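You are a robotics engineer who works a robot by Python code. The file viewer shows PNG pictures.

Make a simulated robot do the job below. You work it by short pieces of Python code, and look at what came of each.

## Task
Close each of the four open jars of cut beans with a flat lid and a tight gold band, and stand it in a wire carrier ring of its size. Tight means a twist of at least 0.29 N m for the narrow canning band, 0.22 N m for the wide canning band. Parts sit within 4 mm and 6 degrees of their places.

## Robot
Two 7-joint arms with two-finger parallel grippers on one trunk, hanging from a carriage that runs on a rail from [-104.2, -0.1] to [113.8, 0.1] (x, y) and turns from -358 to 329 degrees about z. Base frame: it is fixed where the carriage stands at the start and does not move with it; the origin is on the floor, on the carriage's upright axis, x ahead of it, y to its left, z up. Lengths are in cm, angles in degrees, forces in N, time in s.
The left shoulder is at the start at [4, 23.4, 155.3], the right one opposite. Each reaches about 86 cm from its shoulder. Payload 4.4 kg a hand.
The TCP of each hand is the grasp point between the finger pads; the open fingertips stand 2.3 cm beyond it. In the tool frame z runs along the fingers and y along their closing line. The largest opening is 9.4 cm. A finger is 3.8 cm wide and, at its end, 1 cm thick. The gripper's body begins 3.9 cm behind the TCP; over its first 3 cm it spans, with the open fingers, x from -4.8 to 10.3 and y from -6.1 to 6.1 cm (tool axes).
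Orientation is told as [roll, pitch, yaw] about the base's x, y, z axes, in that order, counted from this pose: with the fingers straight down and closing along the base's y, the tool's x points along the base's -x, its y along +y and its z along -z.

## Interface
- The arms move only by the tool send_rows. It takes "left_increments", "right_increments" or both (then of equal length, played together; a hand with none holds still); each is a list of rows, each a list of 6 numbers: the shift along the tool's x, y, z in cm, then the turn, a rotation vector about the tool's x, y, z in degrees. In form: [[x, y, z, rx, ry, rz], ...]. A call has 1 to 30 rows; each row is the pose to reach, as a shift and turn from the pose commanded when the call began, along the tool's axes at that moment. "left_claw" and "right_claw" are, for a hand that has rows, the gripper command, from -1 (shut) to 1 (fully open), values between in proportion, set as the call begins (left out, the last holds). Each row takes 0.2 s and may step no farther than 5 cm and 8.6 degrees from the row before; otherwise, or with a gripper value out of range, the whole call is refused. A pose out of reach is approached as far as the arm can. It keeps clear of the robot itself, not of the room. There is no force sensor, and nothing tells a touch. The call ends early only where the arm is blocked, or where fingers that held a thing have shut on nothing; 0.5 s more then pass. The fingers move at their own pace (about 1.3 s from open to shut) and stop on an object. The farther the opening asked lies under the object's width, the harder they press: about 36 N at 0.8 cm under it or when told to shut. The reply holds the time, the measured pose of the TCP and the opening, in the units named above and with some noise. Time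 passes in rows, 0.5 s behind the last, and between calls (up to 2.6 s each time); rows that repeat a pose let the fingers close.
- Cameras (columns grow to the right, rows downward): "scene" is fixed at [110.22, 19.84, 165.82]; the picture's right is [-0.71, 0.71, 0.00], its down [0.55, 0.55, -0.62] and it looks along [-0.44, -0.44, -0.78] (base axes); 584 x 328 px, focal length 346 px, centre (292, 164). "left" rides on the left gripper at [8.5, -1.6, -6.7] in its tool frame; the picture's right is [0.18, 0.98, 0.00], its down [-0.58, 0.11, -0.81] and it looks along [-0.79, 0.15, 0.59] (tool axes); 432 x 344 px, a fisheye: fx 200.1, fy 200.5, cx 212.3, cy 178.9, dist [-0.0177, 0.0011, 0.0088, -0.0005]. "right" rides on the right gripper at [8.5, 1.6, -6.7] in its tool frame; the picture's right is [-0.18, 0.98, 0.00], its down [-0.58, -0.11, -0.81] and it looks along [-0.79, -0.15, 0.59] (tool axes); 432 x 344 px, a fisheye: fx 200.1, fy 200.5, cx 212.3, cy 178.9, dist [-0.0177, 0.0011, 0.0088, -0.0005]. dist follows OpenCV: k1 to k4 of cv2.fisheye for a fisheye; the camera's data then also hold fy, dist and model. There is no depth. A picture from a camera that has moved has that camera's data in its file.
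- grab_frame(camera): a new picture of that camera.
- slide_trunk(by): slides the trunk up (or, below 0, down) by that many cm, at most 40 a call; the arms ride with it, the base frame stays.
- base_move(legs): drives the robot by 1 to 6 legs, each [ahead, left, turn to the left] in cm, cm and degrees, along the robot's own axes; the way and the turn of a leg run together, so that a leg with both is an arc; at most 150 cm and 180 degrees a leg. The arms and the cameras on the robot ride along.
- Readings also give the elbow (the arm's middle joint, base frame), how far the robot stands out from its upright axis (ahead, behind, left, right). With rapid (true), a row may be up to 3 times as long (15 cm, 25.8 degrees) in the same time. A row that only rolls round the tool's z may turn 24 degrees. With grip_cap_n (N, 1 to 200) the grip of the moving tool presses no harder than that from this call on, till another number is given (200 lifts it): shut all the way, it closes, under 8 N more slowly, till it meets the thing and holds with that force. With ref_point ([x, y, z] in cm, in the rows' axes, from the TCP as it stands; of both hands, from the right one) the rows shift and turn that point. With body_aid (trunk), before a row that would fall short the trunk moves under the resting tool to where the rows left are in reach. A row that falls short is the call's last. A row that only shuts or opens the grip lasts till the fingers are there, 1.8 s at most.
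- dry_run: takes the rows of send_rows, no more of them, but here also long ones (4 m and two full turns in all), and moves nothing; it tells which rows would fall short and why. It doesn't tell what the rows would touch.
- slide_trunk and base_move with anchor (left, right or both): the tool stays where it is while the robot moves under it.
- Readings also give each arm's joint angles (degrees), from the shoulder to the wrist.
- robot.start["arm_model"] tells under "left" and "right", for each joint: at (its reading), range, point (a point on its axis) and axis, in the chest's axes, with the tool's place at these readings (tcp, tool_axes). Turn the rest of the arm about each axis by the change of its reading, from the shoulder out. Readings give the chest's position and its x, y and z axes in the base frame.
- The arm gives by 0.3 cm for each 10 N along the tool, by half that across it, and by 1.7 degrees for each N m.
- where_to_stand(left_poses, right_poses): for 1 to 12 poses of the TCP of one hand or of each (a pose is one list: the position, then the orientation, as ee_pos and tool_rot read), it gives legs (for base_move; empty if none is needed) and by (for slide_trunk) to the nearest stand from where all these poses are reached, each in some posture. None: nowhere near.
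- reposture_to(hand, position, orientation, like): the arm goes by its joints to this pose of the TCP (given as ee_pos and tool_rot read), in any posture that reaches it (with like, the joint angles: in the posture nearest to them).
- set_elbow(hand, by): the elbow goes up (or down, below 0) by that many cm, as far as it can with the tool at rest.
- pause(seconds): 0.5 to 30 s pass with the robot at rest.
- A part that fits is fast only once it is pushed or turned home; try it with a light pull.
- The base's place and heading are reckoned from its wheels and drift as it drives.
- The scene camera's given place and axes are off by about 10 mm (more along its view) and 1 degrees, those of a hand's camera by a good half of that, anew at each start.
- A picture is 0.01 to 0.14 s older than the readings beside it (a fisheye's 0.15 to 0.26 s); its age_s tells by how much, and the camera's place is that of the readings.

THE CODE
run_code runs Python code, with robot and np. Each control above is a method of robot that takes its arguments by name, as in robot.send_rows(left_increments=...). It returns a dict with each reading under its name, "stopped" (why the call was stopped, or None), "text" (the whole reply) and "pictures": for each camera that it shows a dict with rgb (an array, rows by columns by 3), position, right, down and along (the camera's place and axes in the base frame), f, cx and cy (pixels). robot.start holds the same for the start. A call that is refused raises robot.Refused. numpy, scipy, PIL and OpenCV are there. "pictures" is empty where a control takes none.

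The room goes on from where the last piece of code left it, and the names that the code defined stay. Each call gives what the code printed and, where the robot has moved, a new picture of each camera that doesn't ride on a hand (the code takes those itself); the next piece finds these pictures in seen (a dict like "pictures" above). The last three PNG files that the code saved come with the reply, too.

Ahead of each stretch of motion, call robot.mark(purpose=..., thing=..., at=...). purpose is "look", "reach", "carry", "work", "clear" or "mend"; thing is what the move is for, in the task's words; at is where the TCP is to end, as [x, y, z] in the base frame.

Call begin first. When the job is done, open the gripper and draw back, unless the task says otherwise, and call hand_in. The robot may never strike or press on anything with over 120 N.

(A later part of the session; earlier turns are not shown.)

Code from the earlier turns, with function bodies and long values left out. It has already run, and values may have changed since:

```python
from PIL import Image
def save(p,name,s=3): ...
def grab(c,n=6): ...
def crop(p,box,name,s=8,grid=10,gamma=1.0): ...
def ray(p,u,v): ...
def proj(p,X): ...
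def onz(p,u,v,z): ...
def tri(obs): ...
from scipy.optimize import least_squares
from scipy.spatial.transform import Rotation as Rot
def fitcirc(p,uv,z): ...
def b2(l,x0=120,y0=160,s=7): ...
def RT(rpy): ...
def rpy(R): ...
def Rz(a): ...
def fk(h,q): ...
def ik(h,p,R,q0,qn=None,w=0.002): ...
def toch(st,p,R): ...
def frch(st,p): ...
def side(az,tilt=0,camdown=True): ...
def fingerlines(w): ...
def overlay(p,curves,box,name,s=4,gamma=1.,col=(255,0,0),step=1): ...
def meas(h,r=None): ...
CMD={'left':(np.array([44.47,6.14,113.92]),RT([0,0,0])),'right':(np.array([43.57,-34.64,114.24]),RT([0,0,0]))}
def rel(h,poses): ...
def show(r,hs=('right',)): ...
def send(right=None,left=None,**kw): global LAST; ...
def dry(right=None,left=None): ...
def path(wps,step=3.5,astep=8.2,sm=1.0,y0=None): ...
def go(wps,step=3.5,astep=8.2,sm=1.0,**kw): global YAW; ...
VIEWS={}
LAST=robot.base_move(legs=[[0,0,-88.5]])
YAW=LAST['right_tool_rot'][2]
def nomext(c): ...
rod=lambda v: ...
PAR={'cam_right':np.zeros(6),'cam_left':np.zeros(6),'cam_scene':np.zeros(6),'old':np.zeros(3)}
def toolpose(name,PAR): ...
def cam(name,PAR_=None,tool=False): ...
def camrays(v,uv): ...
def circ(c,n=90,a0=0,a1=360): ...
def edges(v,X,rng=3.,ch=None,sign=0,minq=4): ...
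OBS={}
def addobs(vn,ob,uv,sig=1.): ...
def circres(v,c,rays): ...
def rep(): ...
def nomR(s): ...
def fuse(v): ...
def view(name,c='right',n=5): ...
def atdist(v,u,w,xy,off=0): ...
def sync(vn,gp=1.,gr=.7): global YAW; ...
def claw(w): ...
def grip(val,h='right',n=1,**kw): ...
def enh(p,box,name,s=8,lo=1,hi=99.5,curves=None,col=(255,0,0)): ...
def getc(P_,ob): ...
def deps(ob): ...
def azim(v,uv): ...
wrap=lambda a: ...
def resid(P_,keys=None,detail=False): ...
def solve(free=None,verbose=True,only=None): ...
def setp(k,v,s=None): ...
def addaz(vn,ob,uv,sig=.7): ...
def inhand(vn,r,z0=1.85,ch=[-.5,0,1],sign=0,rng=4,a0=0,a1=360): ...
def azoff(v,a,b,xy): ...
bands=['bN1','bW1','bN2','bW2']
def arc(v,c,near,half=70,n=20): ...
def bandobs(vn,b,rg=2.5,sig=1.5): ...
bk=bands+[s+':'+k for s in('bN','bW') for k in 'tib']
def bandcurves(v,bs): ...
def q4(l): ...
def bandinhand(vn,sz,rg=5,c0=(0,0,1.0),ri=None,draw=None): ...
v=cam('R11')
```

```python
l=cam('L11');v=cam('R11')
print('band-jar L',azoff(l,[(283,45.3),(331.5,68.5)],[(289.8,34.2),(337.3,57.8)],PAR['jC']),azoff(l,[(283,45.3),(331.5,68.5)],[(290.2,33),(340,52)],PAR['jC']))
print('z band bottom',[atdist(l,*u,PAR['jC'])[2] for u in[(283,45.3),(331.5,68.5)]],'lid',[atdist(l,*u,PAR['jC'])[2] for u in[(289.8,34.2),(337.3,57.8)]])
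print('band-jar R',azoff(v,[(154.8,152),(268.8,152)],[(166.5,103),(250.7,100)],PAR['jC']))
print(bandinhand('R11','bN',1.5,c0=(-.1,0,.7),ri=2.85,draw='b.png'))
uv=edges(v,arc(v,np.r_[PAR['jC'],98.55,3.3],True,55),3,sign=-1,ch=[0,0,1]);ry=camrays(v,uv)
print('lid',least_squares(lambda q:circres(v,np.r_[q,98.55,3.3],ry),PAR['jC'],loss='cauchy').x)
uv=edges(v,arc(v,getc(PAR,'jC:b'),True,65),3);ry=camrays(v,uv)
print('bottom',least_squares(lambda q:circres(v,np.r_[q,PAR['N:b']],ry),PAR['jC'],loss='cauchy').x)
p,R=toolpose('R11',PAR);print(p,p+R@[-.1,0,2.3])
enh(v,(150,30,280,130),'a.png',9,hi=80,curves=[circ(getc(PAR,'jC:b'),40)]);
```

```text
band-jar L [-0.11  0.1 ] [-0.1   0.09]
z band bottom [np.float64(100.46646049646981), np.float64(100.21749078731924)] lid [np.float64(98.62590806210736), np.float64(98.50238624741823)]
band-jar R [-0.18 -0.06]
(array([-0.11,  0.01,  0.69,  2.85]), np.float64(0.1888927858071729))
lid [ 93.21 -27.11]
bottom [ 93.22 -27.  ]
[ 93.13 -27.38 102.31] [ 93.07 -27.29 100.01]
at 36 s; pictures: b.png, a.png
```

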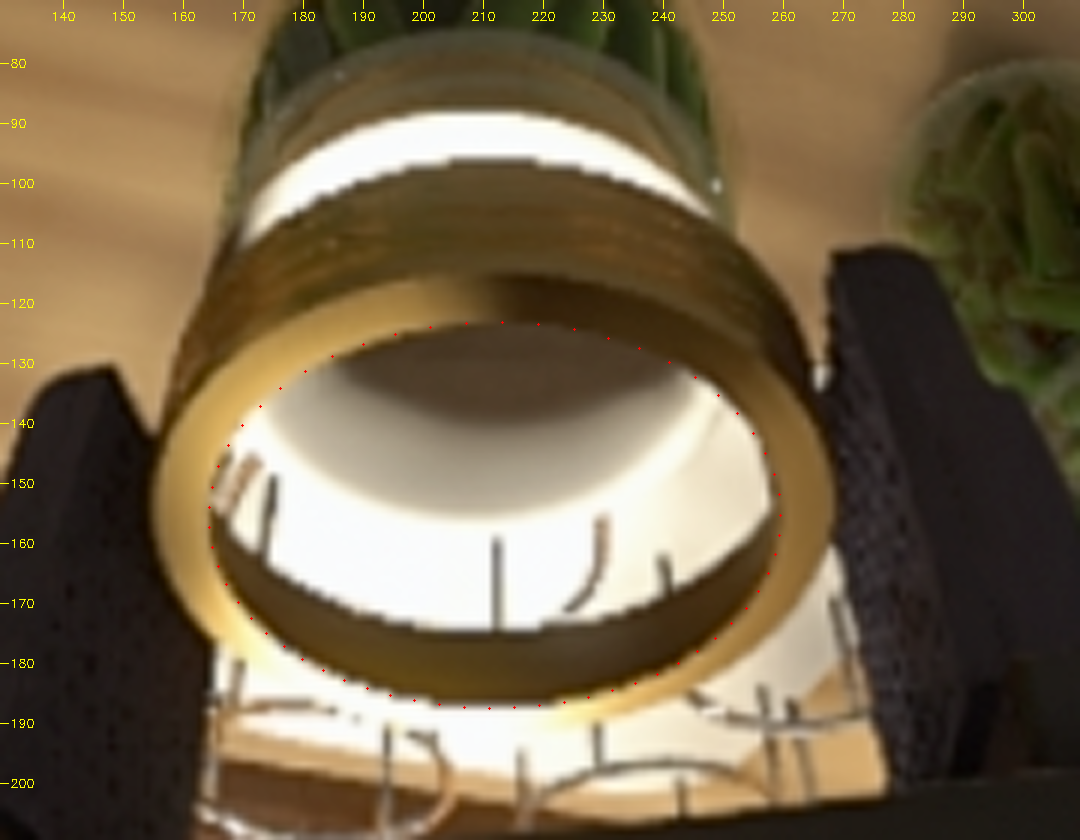

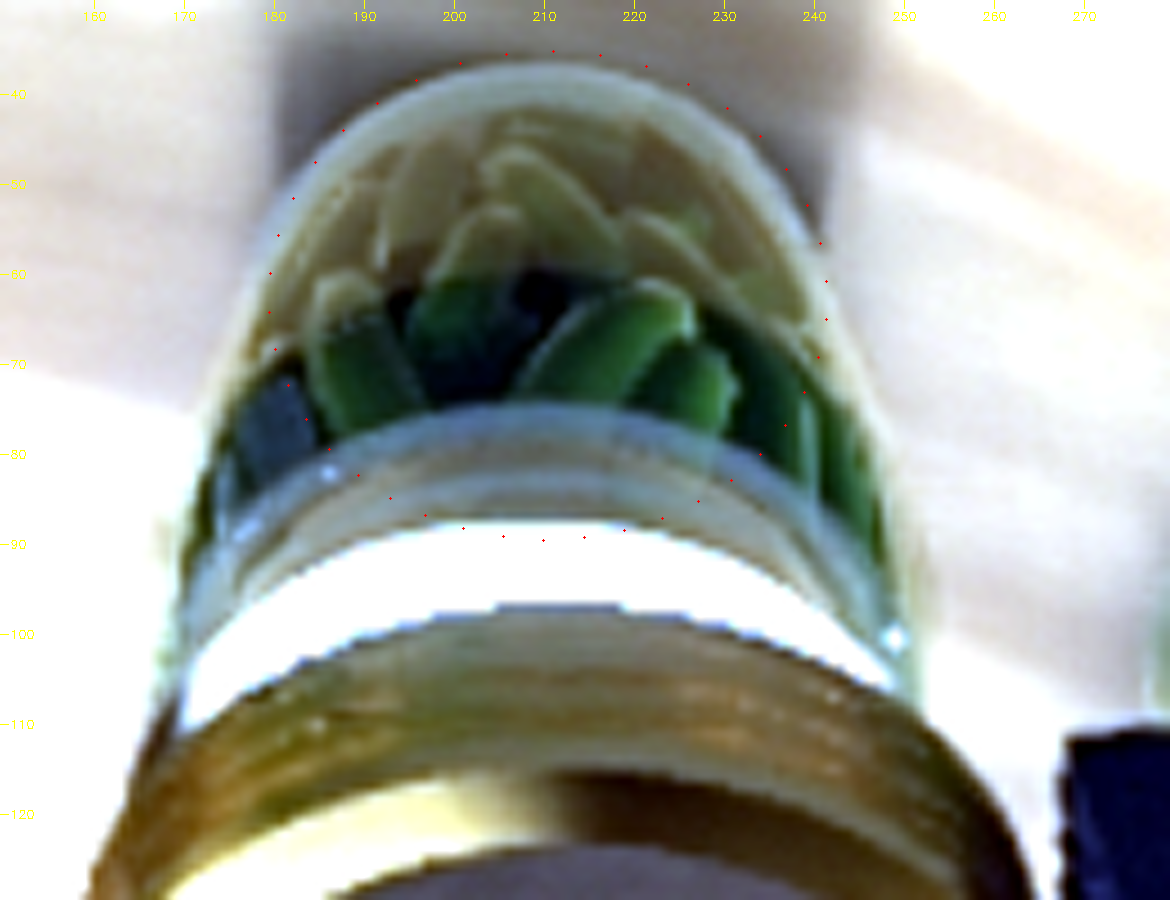

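```python
p=CMD['right'][0]
go([(p[0]+.17,p[1]+.07,101.3,120),(p[0]+.17,p[1]+.07,99.85,120)],step=.7,sm=.5)
def snap(n,jar='jC',box=(265,5,365,105)):
    view('R%s'%n);view('L%s'%n,'left')
    a=overlay(cam('R%s'%n),[],(120,25,310,205),'a.png',5,gamma=.8)
    b=enh(cam('L%s'%n),box,'a.png',900//(box[3]-box[1]))
    H=max(a.shape[0],b.shape[0]);pad=lambda x:np.pad(x,((0,H-x.shape[0]),(0,0),(0,0)))
    Image.fromarray(np.hstack([pad(a),pad(b)])).save('a.png')
    p,R=VIEWS['R%s'%n]['tool'];print('fused err',p-CMD['right'][0],Rot.from_matrix(R@CMD['right'][1].T).as_rotvec(degrees=True))
snap(12);print(bandinhand('R12','bN',1.5,c0=(-.1,0,.7),ri=2.85))
```

```text
right t 37.4 pos [ 93.17 -27.42 100.08] rot [0.2, -0.4, 119.9] w 7.19 | err [-0.15 -0.29  0.23] [ 0.25  0.37 -0.1 ] | q [31.4, 8.4, -90.5, 89.5, 31.7, -82.5, -124.7] elb [61.28, -23.45, 123.31] chestz 155.25
fused err [-0.1  -0.2   0.16] [ 0.2   0.37 -0.14]
(array([-0.09,  0.01,  0.68,  2.85]), np.float64(0.19178493746338374))
at 37 s; pictures: scene, a.png
```

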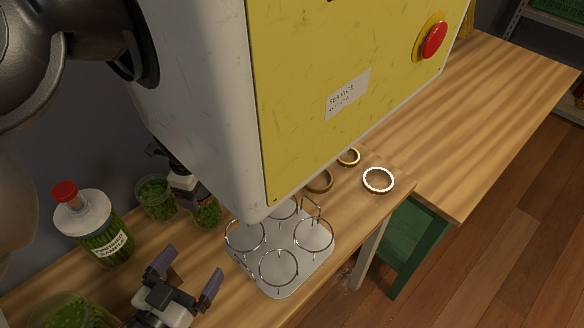

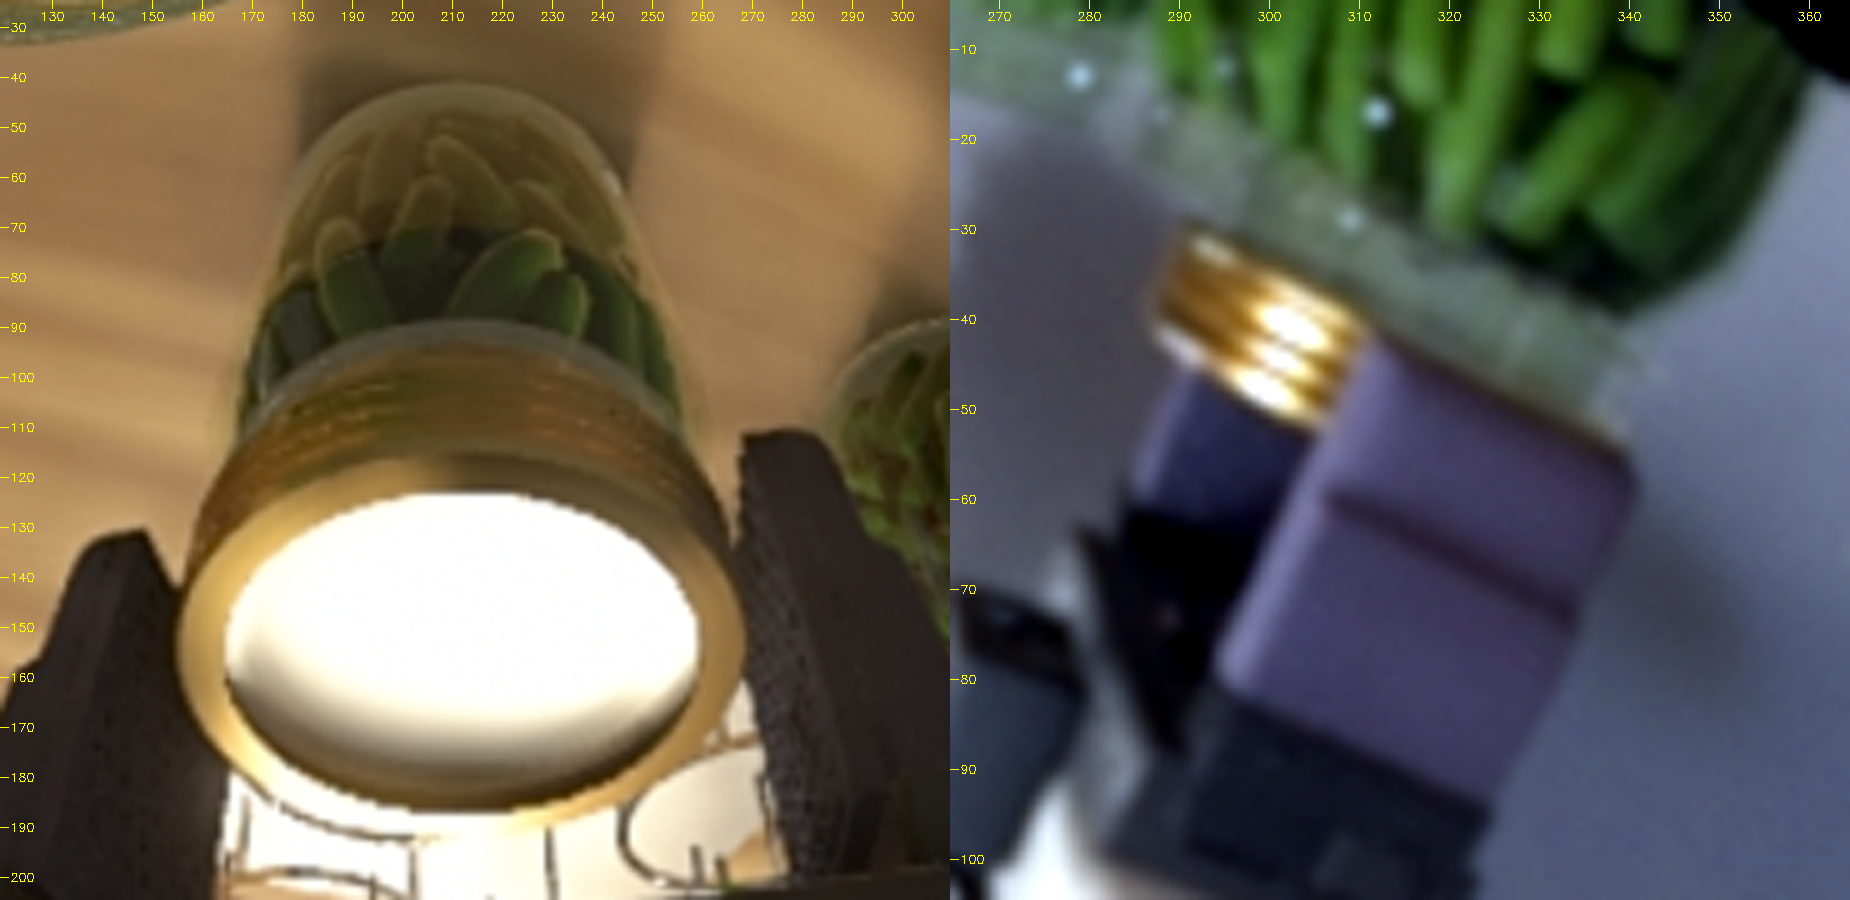

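```python
CMD['right']=(CMD['right'][0]+[-.03,-.17,.05],rod([.2,.28,0])@CMD['right'][1])
def screw(ang,dz,off=(0,0),astep=15.,dz0=0.,ctr=None,**kw):
    global YAW
    p,R=CMD['right'];o=np.array([off[0],off[1],0.]);c=p+R@o;n=int(np.ceil(abs(ang)/astep));ps=[]
    if ctr is not None: c[:2]=ctr
    for i in range(1,n+1):
        Rn=RT([0,0,YAW-ang*i/n]);ps.append((c-[0,0,dz0+dz*i/n]-Rn@o,Rn))
    t=dry(right=ps)
    if 'every row' not in t: print('DRY',t);return
    r=send(right=ps,**kw);y=YAW-ang
    YAW=y if not r['stopped'] else y+(r['right_tool_rot'][2]-y)%360
    return r
robot.mark(purpose='work',thing='narrow gold band',at=[93.25,-27.3,99.4])
try: screw(120,.2,(-.1,0),15,dz0=.15)
except robot.Refused as e:
    print('refused',e)
else:
    snap(13);print(bandinhand('R13','bN',1.5,c0=(-.1,0,.7),ri=2.85))
```

```text
right t 39.3 pos [ 93.12 -27.27  99.7 ] rot [0.0, 0.0, 0.3] w 7.19 | err [-0.02 -0.06  0.15] [0.  0.  0.3] | q [6.0, 1.4, -57.6, 89.5, 5.8, -91.5, -33.3] elb [65.67, -9.29, 118.34] chestz 155.35
fused err [-0.05  0.02  0.19] [-0.01 -0.02  0.34]
(array([-0.06,  0.02,  0.61,  2.85]), np.float64(0.18666159778111363))
at 39 s; pictures: scene, a.png
```

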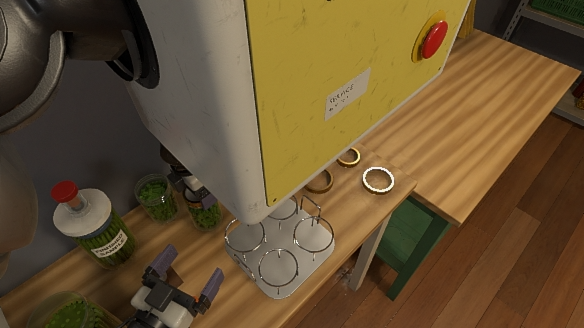

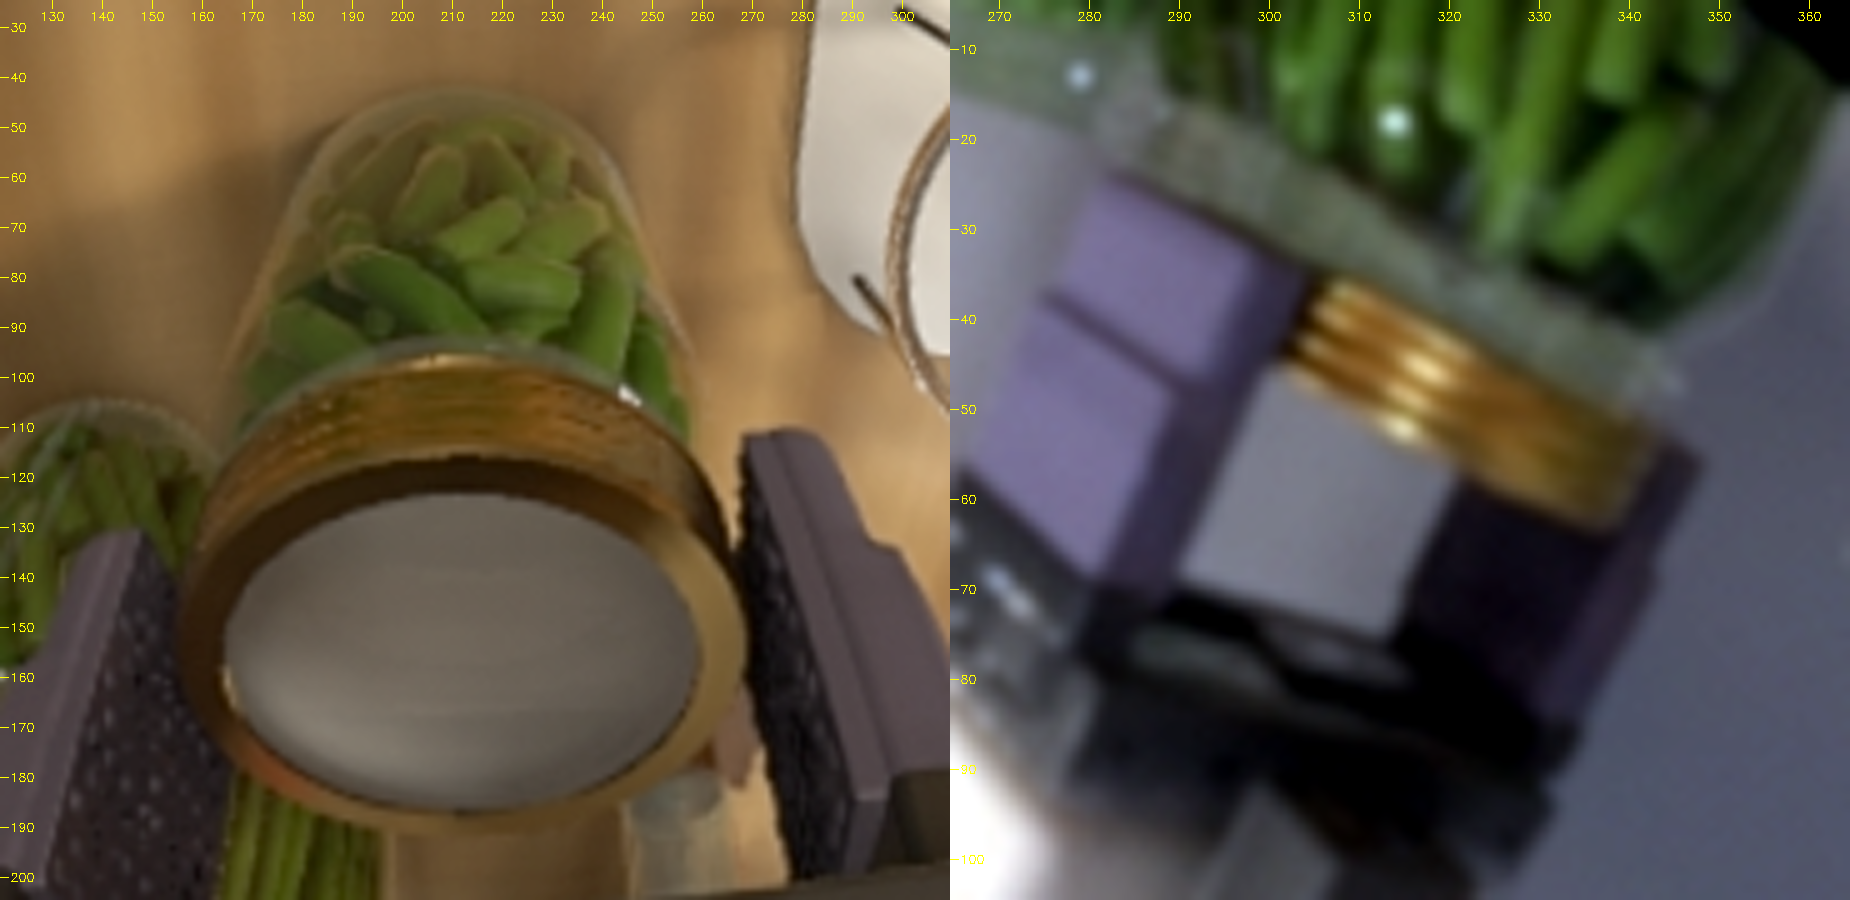

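```python
screw(135,.15,(-.08,0),15)
snap(14);print(bandinhand('R14','bN',1.5,c0=(-.1,0,.7),ri=2.85));print(LAST['text'])
```

```text
right t 41.4 pos [ 93.28 -27.31  99.58] rot [0.4, -0.3, -135.0] w 7.19 | err [ 0.   -0.15  0.18] [-0.49 -0.07  0.  ] | q [-6.5, -9.9, -39.2, 89.1, -12.1, -89.8, 83.2] elb [72.64, -1.92, 118.79] chestz 155.23
fused err [-0.06 -0.16  0.21] [-0.51 -0.    0.04]
(array([-0.22, -0.02,  0.83,  2.85]), np.float64(0.1920711915289023))
t: 41.4
left_ee_pos: [106.02, -9.58, 105.02]
left_tool_rot: [-14.7, -89.8, -145.9]
left_gripper_width: 9.42
left_joint angles: [-35.6, 43.4, -35.4, 97.0, -21.5, 50.3, 21.2]
left_elbow: [135.58, 9.93, 130.53]
right_ee_pos: [93.28, -27.31, 99.58]
right_tool_rot: [0.4, -0.3, -135.0]
right_gripper_width: 7.19
right_joint angles: [-6.5, -9.9, -39.2, 89.1, -12.1, -89.8, 83.2]
right_elbow: [72.64, -1.92, 118.79]
right joints allow a turn about the tool's z of: [0.0, -340.0]
trunk travel left (down, up): [-77.0, 0.0]
robot x, y, heading: [87.53, -0.3, -90.7]
stands out: [32.8, 18.5, 56.3, 30.0]
chest position: [87.78, 0.03, 155.23]
chest axes: [[-0.0089, -1.0, 0.0003], [1.0, -0.0089, 0.0003], [-0.0003, 0.0003, 1.0]]
at 41 s; pictures: scene, a.png
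```

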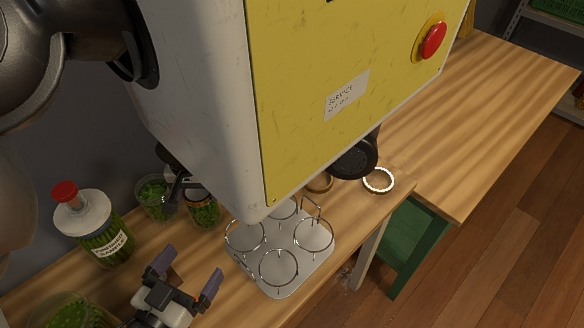

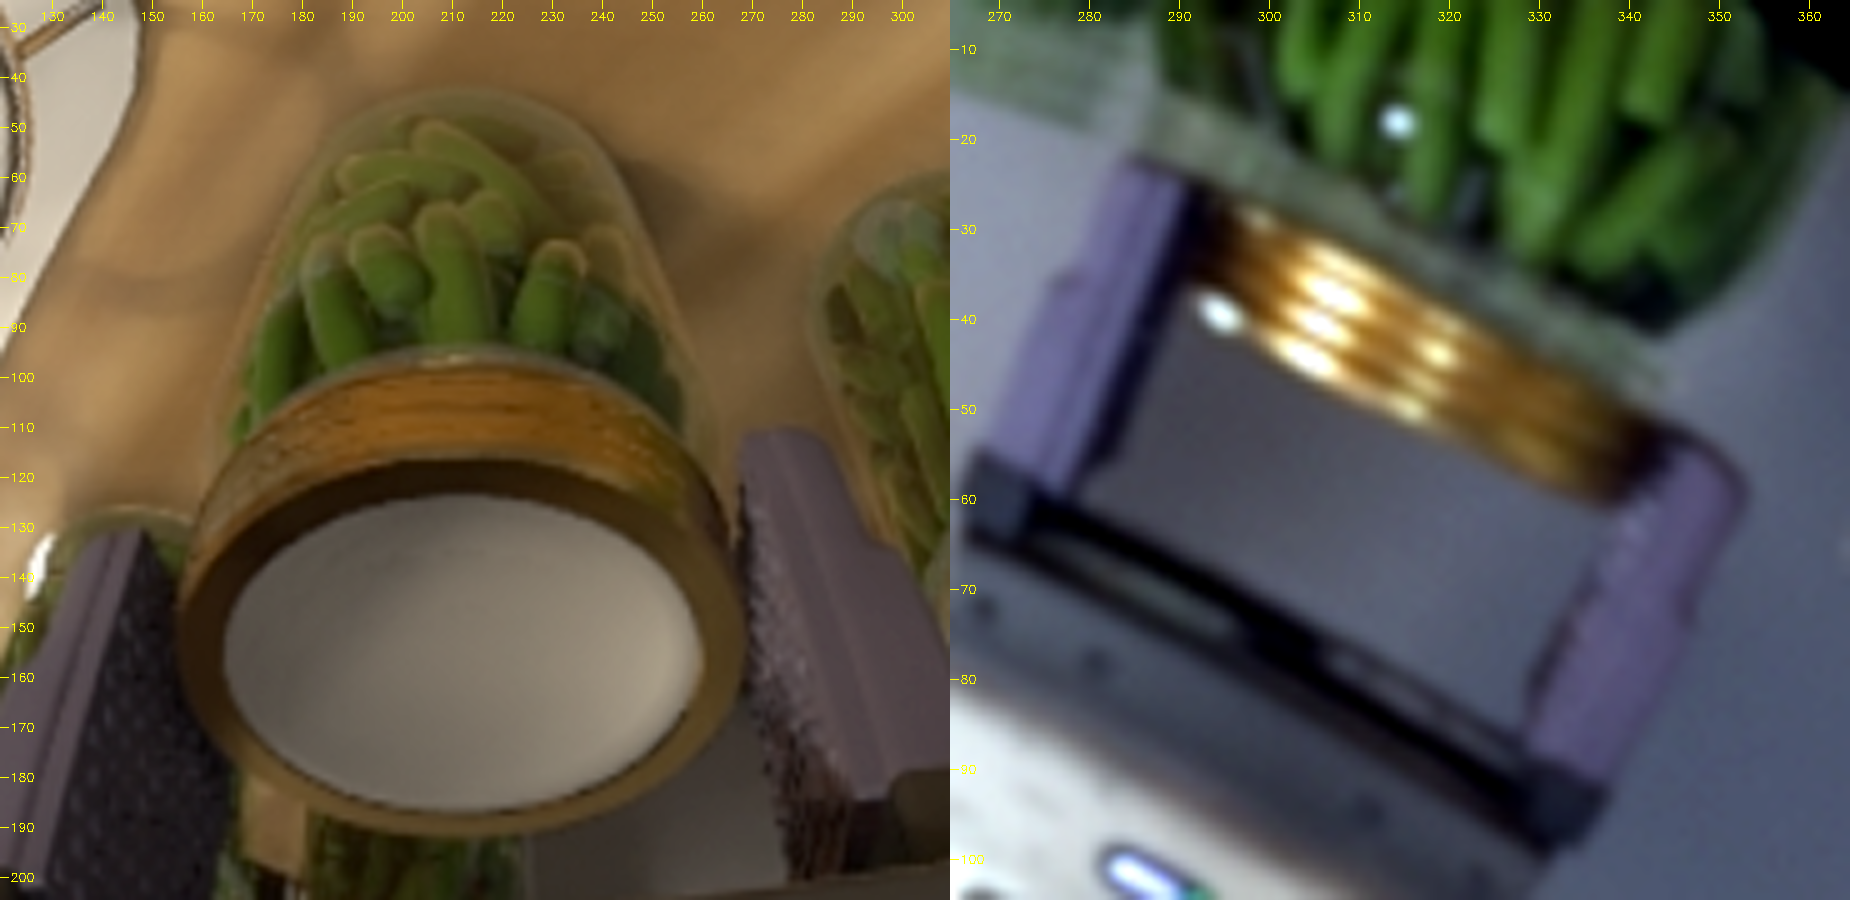

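```python
robot.mark(purpose='carry',thing='narrow jar of cut beans, to the holding hand',at=[104.7,-10,114])
p=CMD['right'][0]
go([(p[0],p[1],p[2]+1.4,YAW)],step=.7,sm=0,grip_cap_n=25)
snap(15)
```

```text
right t 42.4 pos [ 93.38 -27.43 100.5 ] rot [0.2, -0.2, -135.0] w 7.19 | err [ 0.1  -0.27 -0.3 ] [-0.28 -0.    0.  ] | q [-6.8, -10.0, -39.2, 91.0, -12.2, -91.7, 82.8] elb [72.75, -1.66, 118.58] chestz 155.22
fused err [-0.01 -0.16 -0.28] [-0.36  0.04  0.08]
at 42 s; pictures: scene, a.png
```

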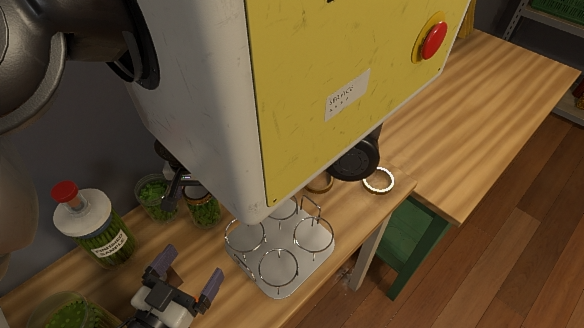

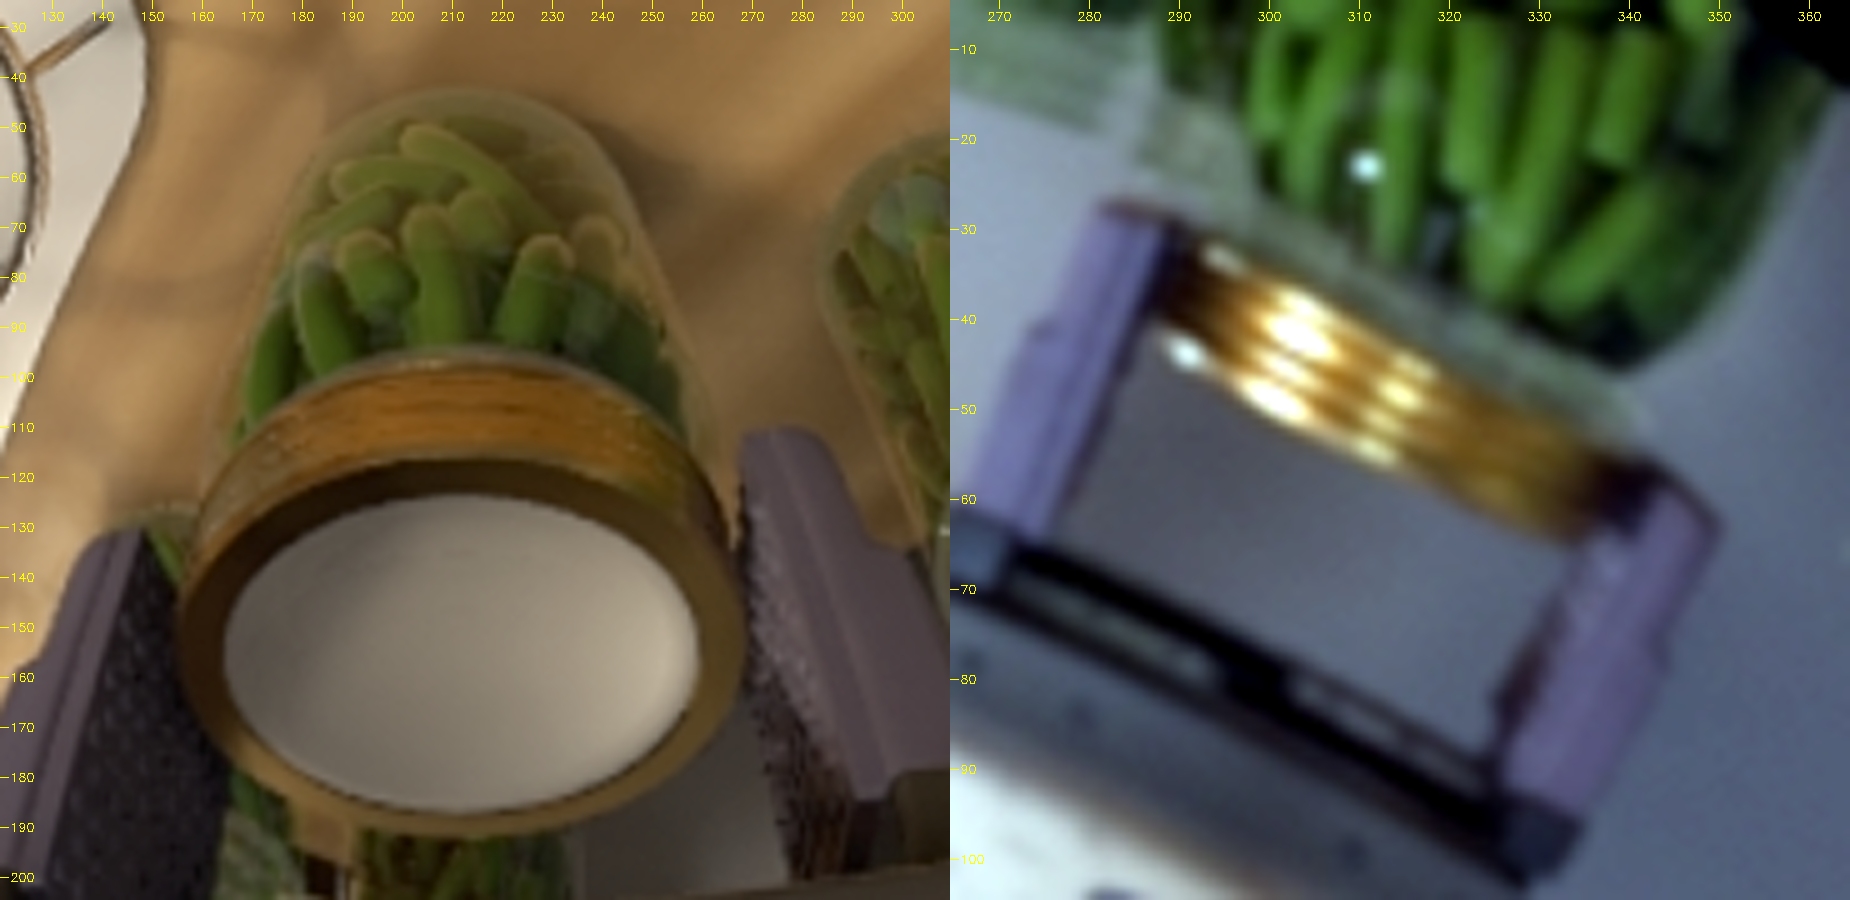

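```python
Ls=[VIEWS[k]['tool'] for k in VIEWS if VIEWS[k]['cam']=='left' and k not in('L0','L1','L2')]
LP=np.mean([a for a,b in Ls],0);LR=Rot.from_matrix([b for a,b in Ls]).mean().as_matrix();print(LP,LR.round(4));CMD['left']=(LP.copy(),LR.copy())
zh=LR[:,2];ST=LP+1.0*zh;PRE=LP+9*zh
r=go([(93.4,-27,106,-105),(PRE[0]-1,PRE[1]-4,114.5,-40),(PRE[0],PRE[1],114.6,-22),(ST[0],ST[1],114.6,15)],step=2.5,sm=2)
view('R16');view('L16','left');view('S16','scene')
overlay(cam('R16'),[],(60,0,380,230),'a.png',4,gamma=.8);save(VIEWS['L16'],'b.png',3)
```

```text
[105.93  -9.52 104.97] [[ 0.    0.33 -0.94]
 [ 0.   -0.94 -0.33]
 [-1.   -0.   -0.  ]]
right t 47.0 pos [104.84 -10.05 114.37] rot [-0.2, 0.1, 15.0] w 7.19 | err [-0.15 -0.2  -0.23] [-0.22  0.04  0.  ] | q [28.6, -11.7, -100.7, 104.8, 31.7, -107.6, 7.2] elb [74.64, -20.46, 123.15] chestz 155.17
at 47 s; pictures: scene, a.png, b.png
```

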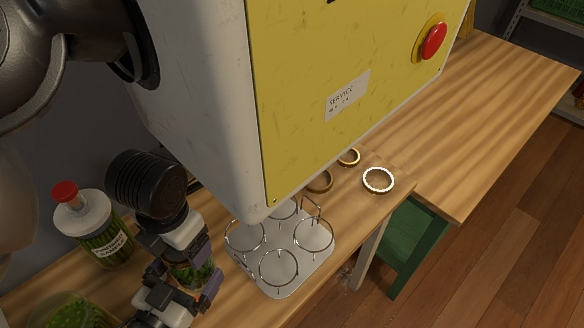

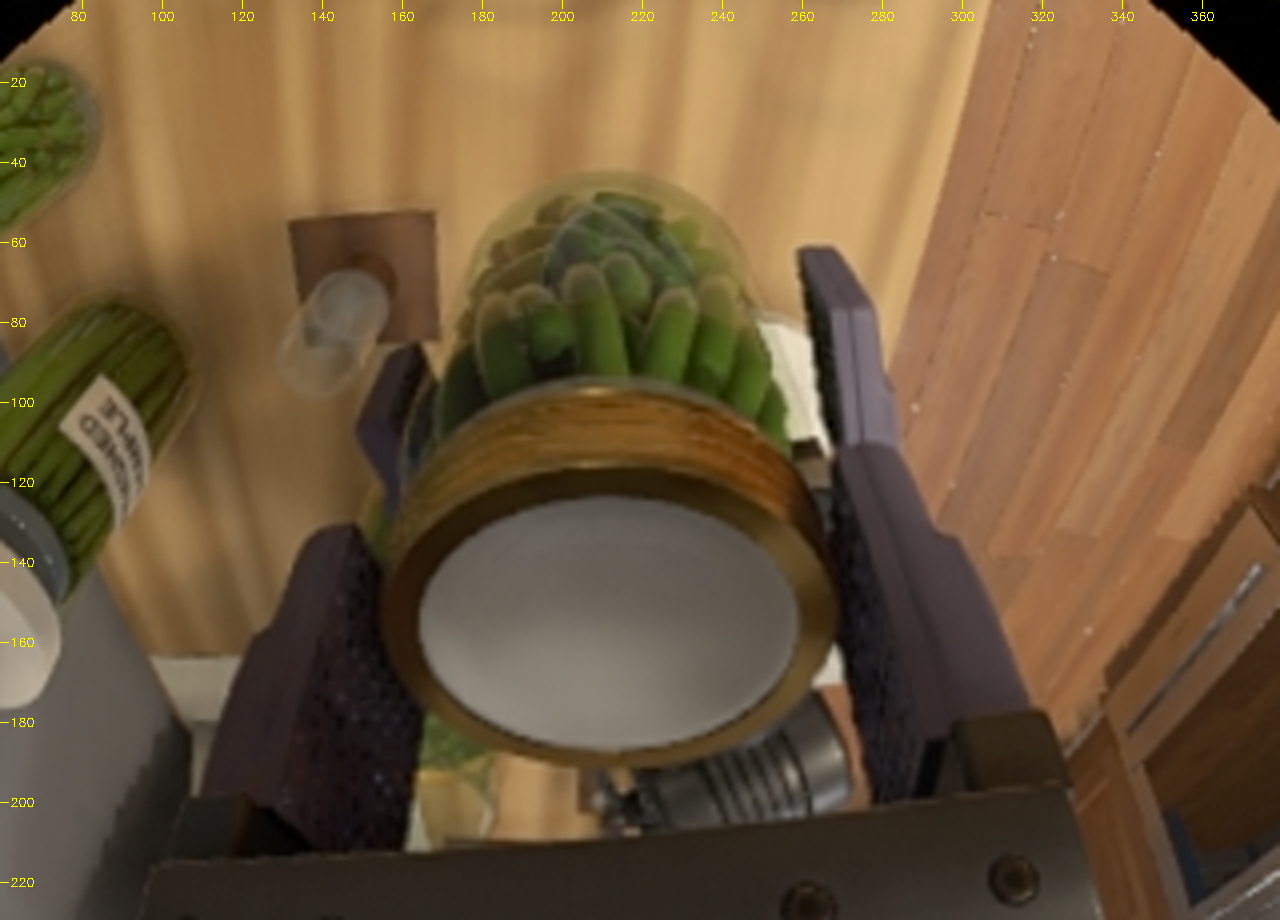

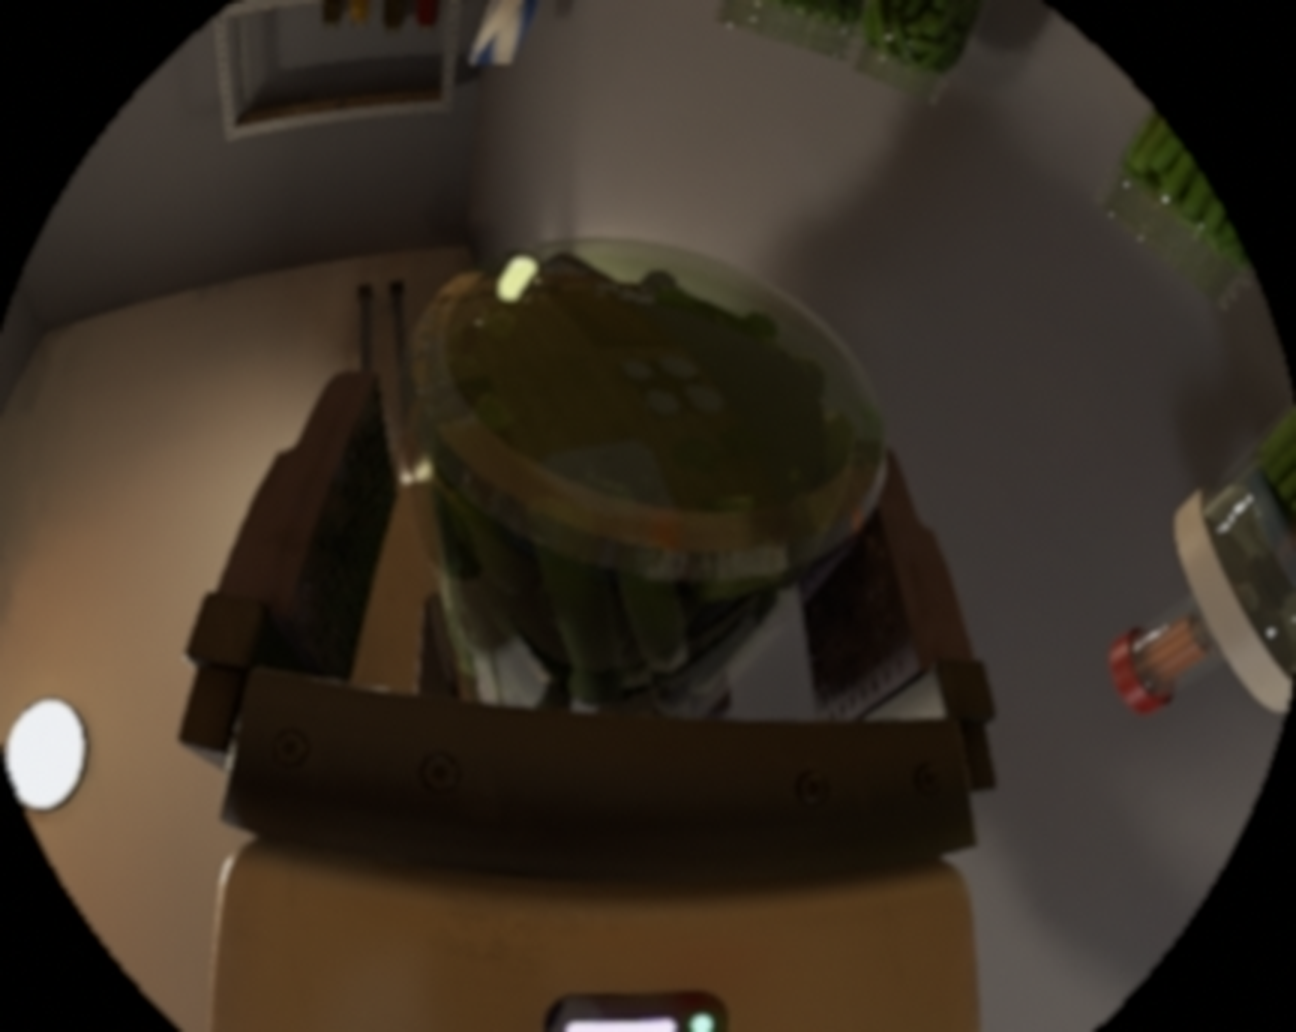

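```python
l=cam('L16');uv=b2([(415,350),(450,280),(530,245),(610,237),(710,255),(800,310),(860,380),(885,450)],0,0,3);ry=camrays(l,uv)
c=least_squares(lambda q:circres(l,np.r_[q[:2],100.7,q[2]],ry),[105,-10,3.8]).x;print(c,LR.T@(np.r_[c[:2],105]-LP))
robot.mark(purpose='work',thing='narrow gold band',at=[105,-9.9,114.4])
grip(-1,'left',grip_cap_n=12)
def hsnap(n,name='a.png'):
    view('R%s'%n);view('L%s'%n,'left')
    for h,k in(('right','R'),('left','L')):
        p,R=VIEWS[k+str(n)]['tool'];print(h,'fused err',p-CMD[h][0],Rot.from_matrix(R@CMD[h][1].T).as_rotvec(degrees=True),LAST[h+'_gripper_width'])
    a=crop(VIEWS['R%s'%n],(130,25,300,205),name,4,gamma=.8);b=crop(VIEWS['L%s'%n],(120,65,320,245),name,4,gamma=.5)
    Image.fromarray(np.hstack([a,b])).save(name)
hsnap(17)
screw(50,.04,(-.1,0),10)
hsnap(18,'b.png')
```

```text
[105.34  -9.76   3.35] [-0.03  0.03  0.64]
left t 48.7 pos [105.96  -9.59 104.97] rot [-20.8, -89.8, -139.6] w 7.65 | err [ 0.03 -0.07 -0.  ] [0.   0.   0.04] | q [-35.6, 43.4, -35.4, 97.0, -21.5, 50.3, 21.2] elb [135.66, 10.18, 130.6] chestz 155.18
right fused err [-0.15 -0.08 -0.28] [-0.09 -0.04  0.02] 7.19
left fused err [-0.03 -0.04 -0.04] [-0.01  0.01  0.02] 7.65
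right t 50.5 pos [104.86  -9.76 114.57] rot [-0.1, -0.3, -34.5] w 6.99 | err [-0.15  0.01  0.01] [-0.25 -0.19  0.5 ] | q [29.9, -12.3, -101.8, 104.7, 33.2, -106.8, 58.3] elb [74.82, -20.91, 123.76] chestz 155.23
right fused err [-0.07 -0.1  -0.03] [-0.24 -0.2   0.58] 6.99
left fused err [ 0.07 -0.02  0.01] [ 0.07  0.04 -0.43] 7.65
at 51 s; pictures: scene, a.png, b.png
```

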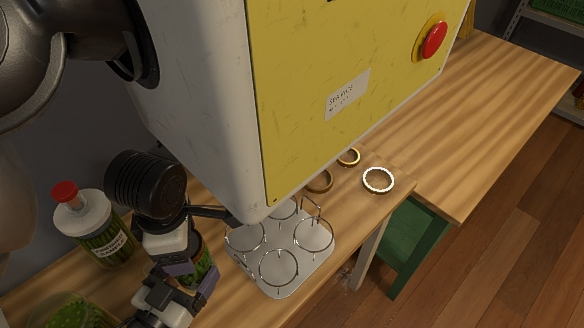

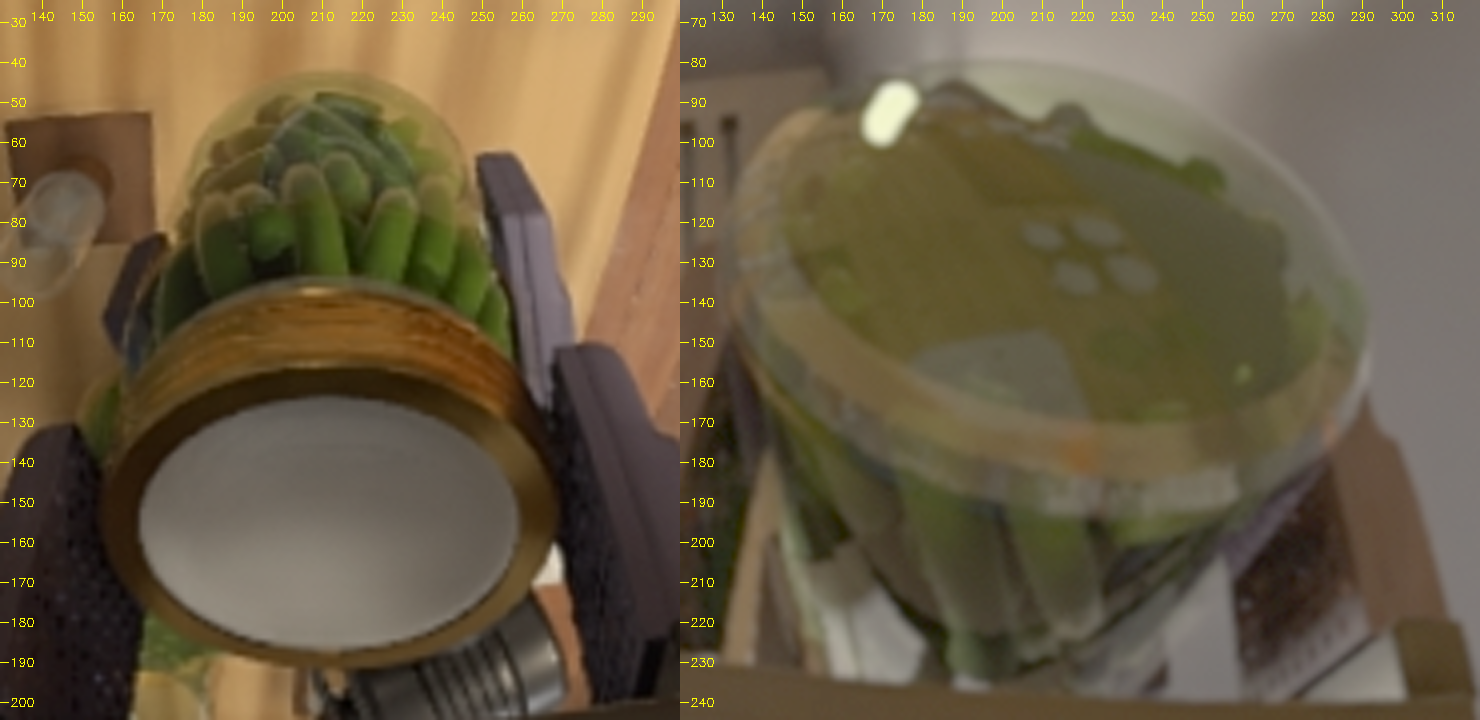

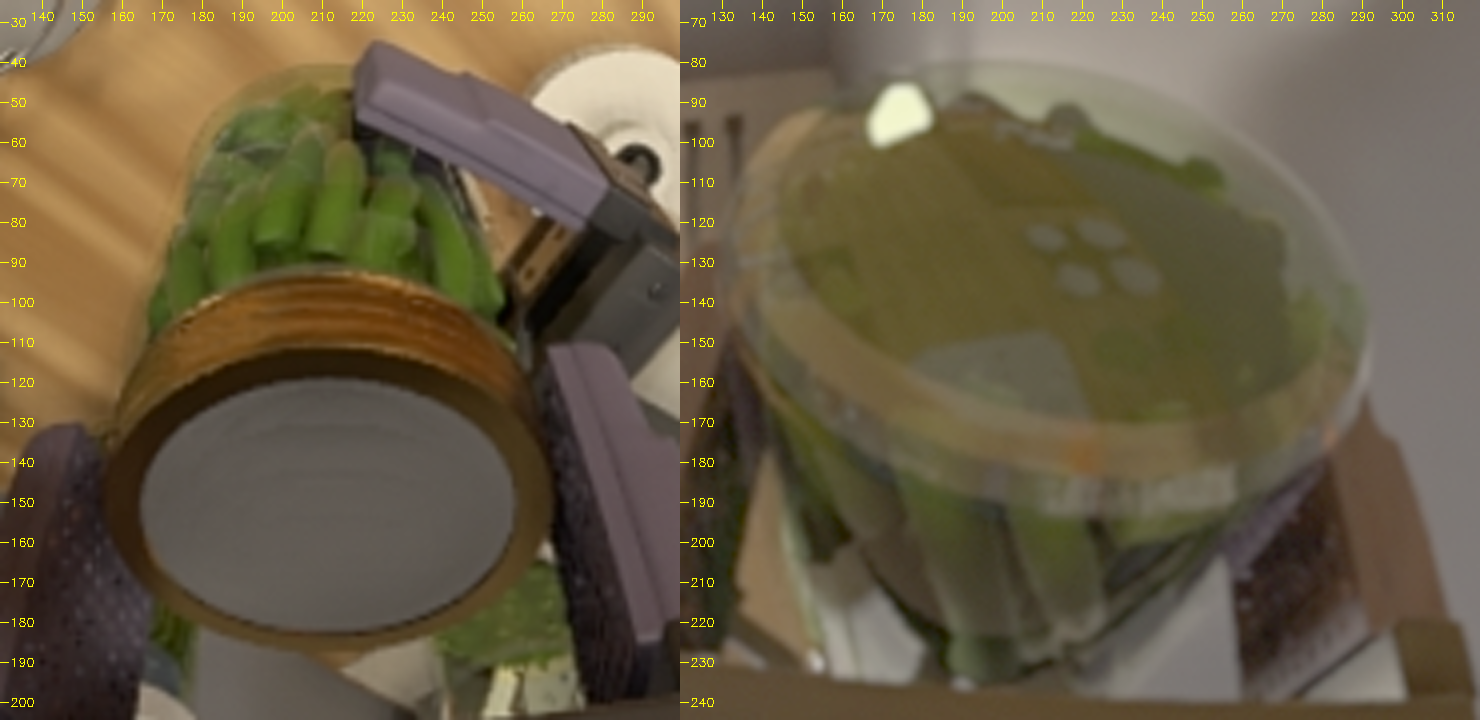

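```python
ims=[crop(VIEWS[k],(150,85,275,150),'a.png',8,gamma=.7) for k in('R10','R14','R15','R16','R17','R18')]
Image.fromarray(np.vstack([np.hstack(ims[i:i+2]) for i in(0,2,4)])).save('a.png');print(LAST['text'])
print(bandinhand('R17','bN',1.5,c0=(-.1,0,.7),ri=2.85),bandinhand('R18','bN',1.5,c0=(-.1,0,1.05),ri=2.85))
```

```text
t: 50.5
left_ee_pos: [105.97, -9.54, 104.96]
left_tool_rot: [-34.5, -89.8, -126.3]
left_gripper_width: 7.65
left_joint angles: [-35.3, 43.6, -35.8, 96.8, -21.8, 50.5, 21.5]
left_elbow: [135.77, 10.05, 130.65]
right_ee_pos: [104.86, -9.76, 114.57]
right_tool_rot: [-0.1, -0.3, -34.5]
right_gripper_width: 6.99
right_joint angles: [29.9, -12.3, -101.8, 104.7, 33.2, -106.8, 58.3]
right_elbow: [74.82, -20.91, 123.76]
right joints allow a turn about the tool's z of: [0.0, -250.0]
trunk travel left (down, up): [-77.0, 0.0]
robot x, y, heading: [87.53, -0.3, -90.7]
stands out: [29.2, 18.3, 56.4, 30.3]
chest position: [87.76, 0.1, 155.23]
chest axes: [[-0.0089, -1.0, -0.0001], [1.0, -0.0089, -0.0001], [0.0001, -0.0001, 1.0]]
(array([-0.22, -0.02,  0.81,  2.85]), np.float64(0.15047957847930118)) (array([-0.16, -0.03,  1.15,  2.85]), np.float64(0.28553653830966363))
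at 51 s; pictures: a.png
```

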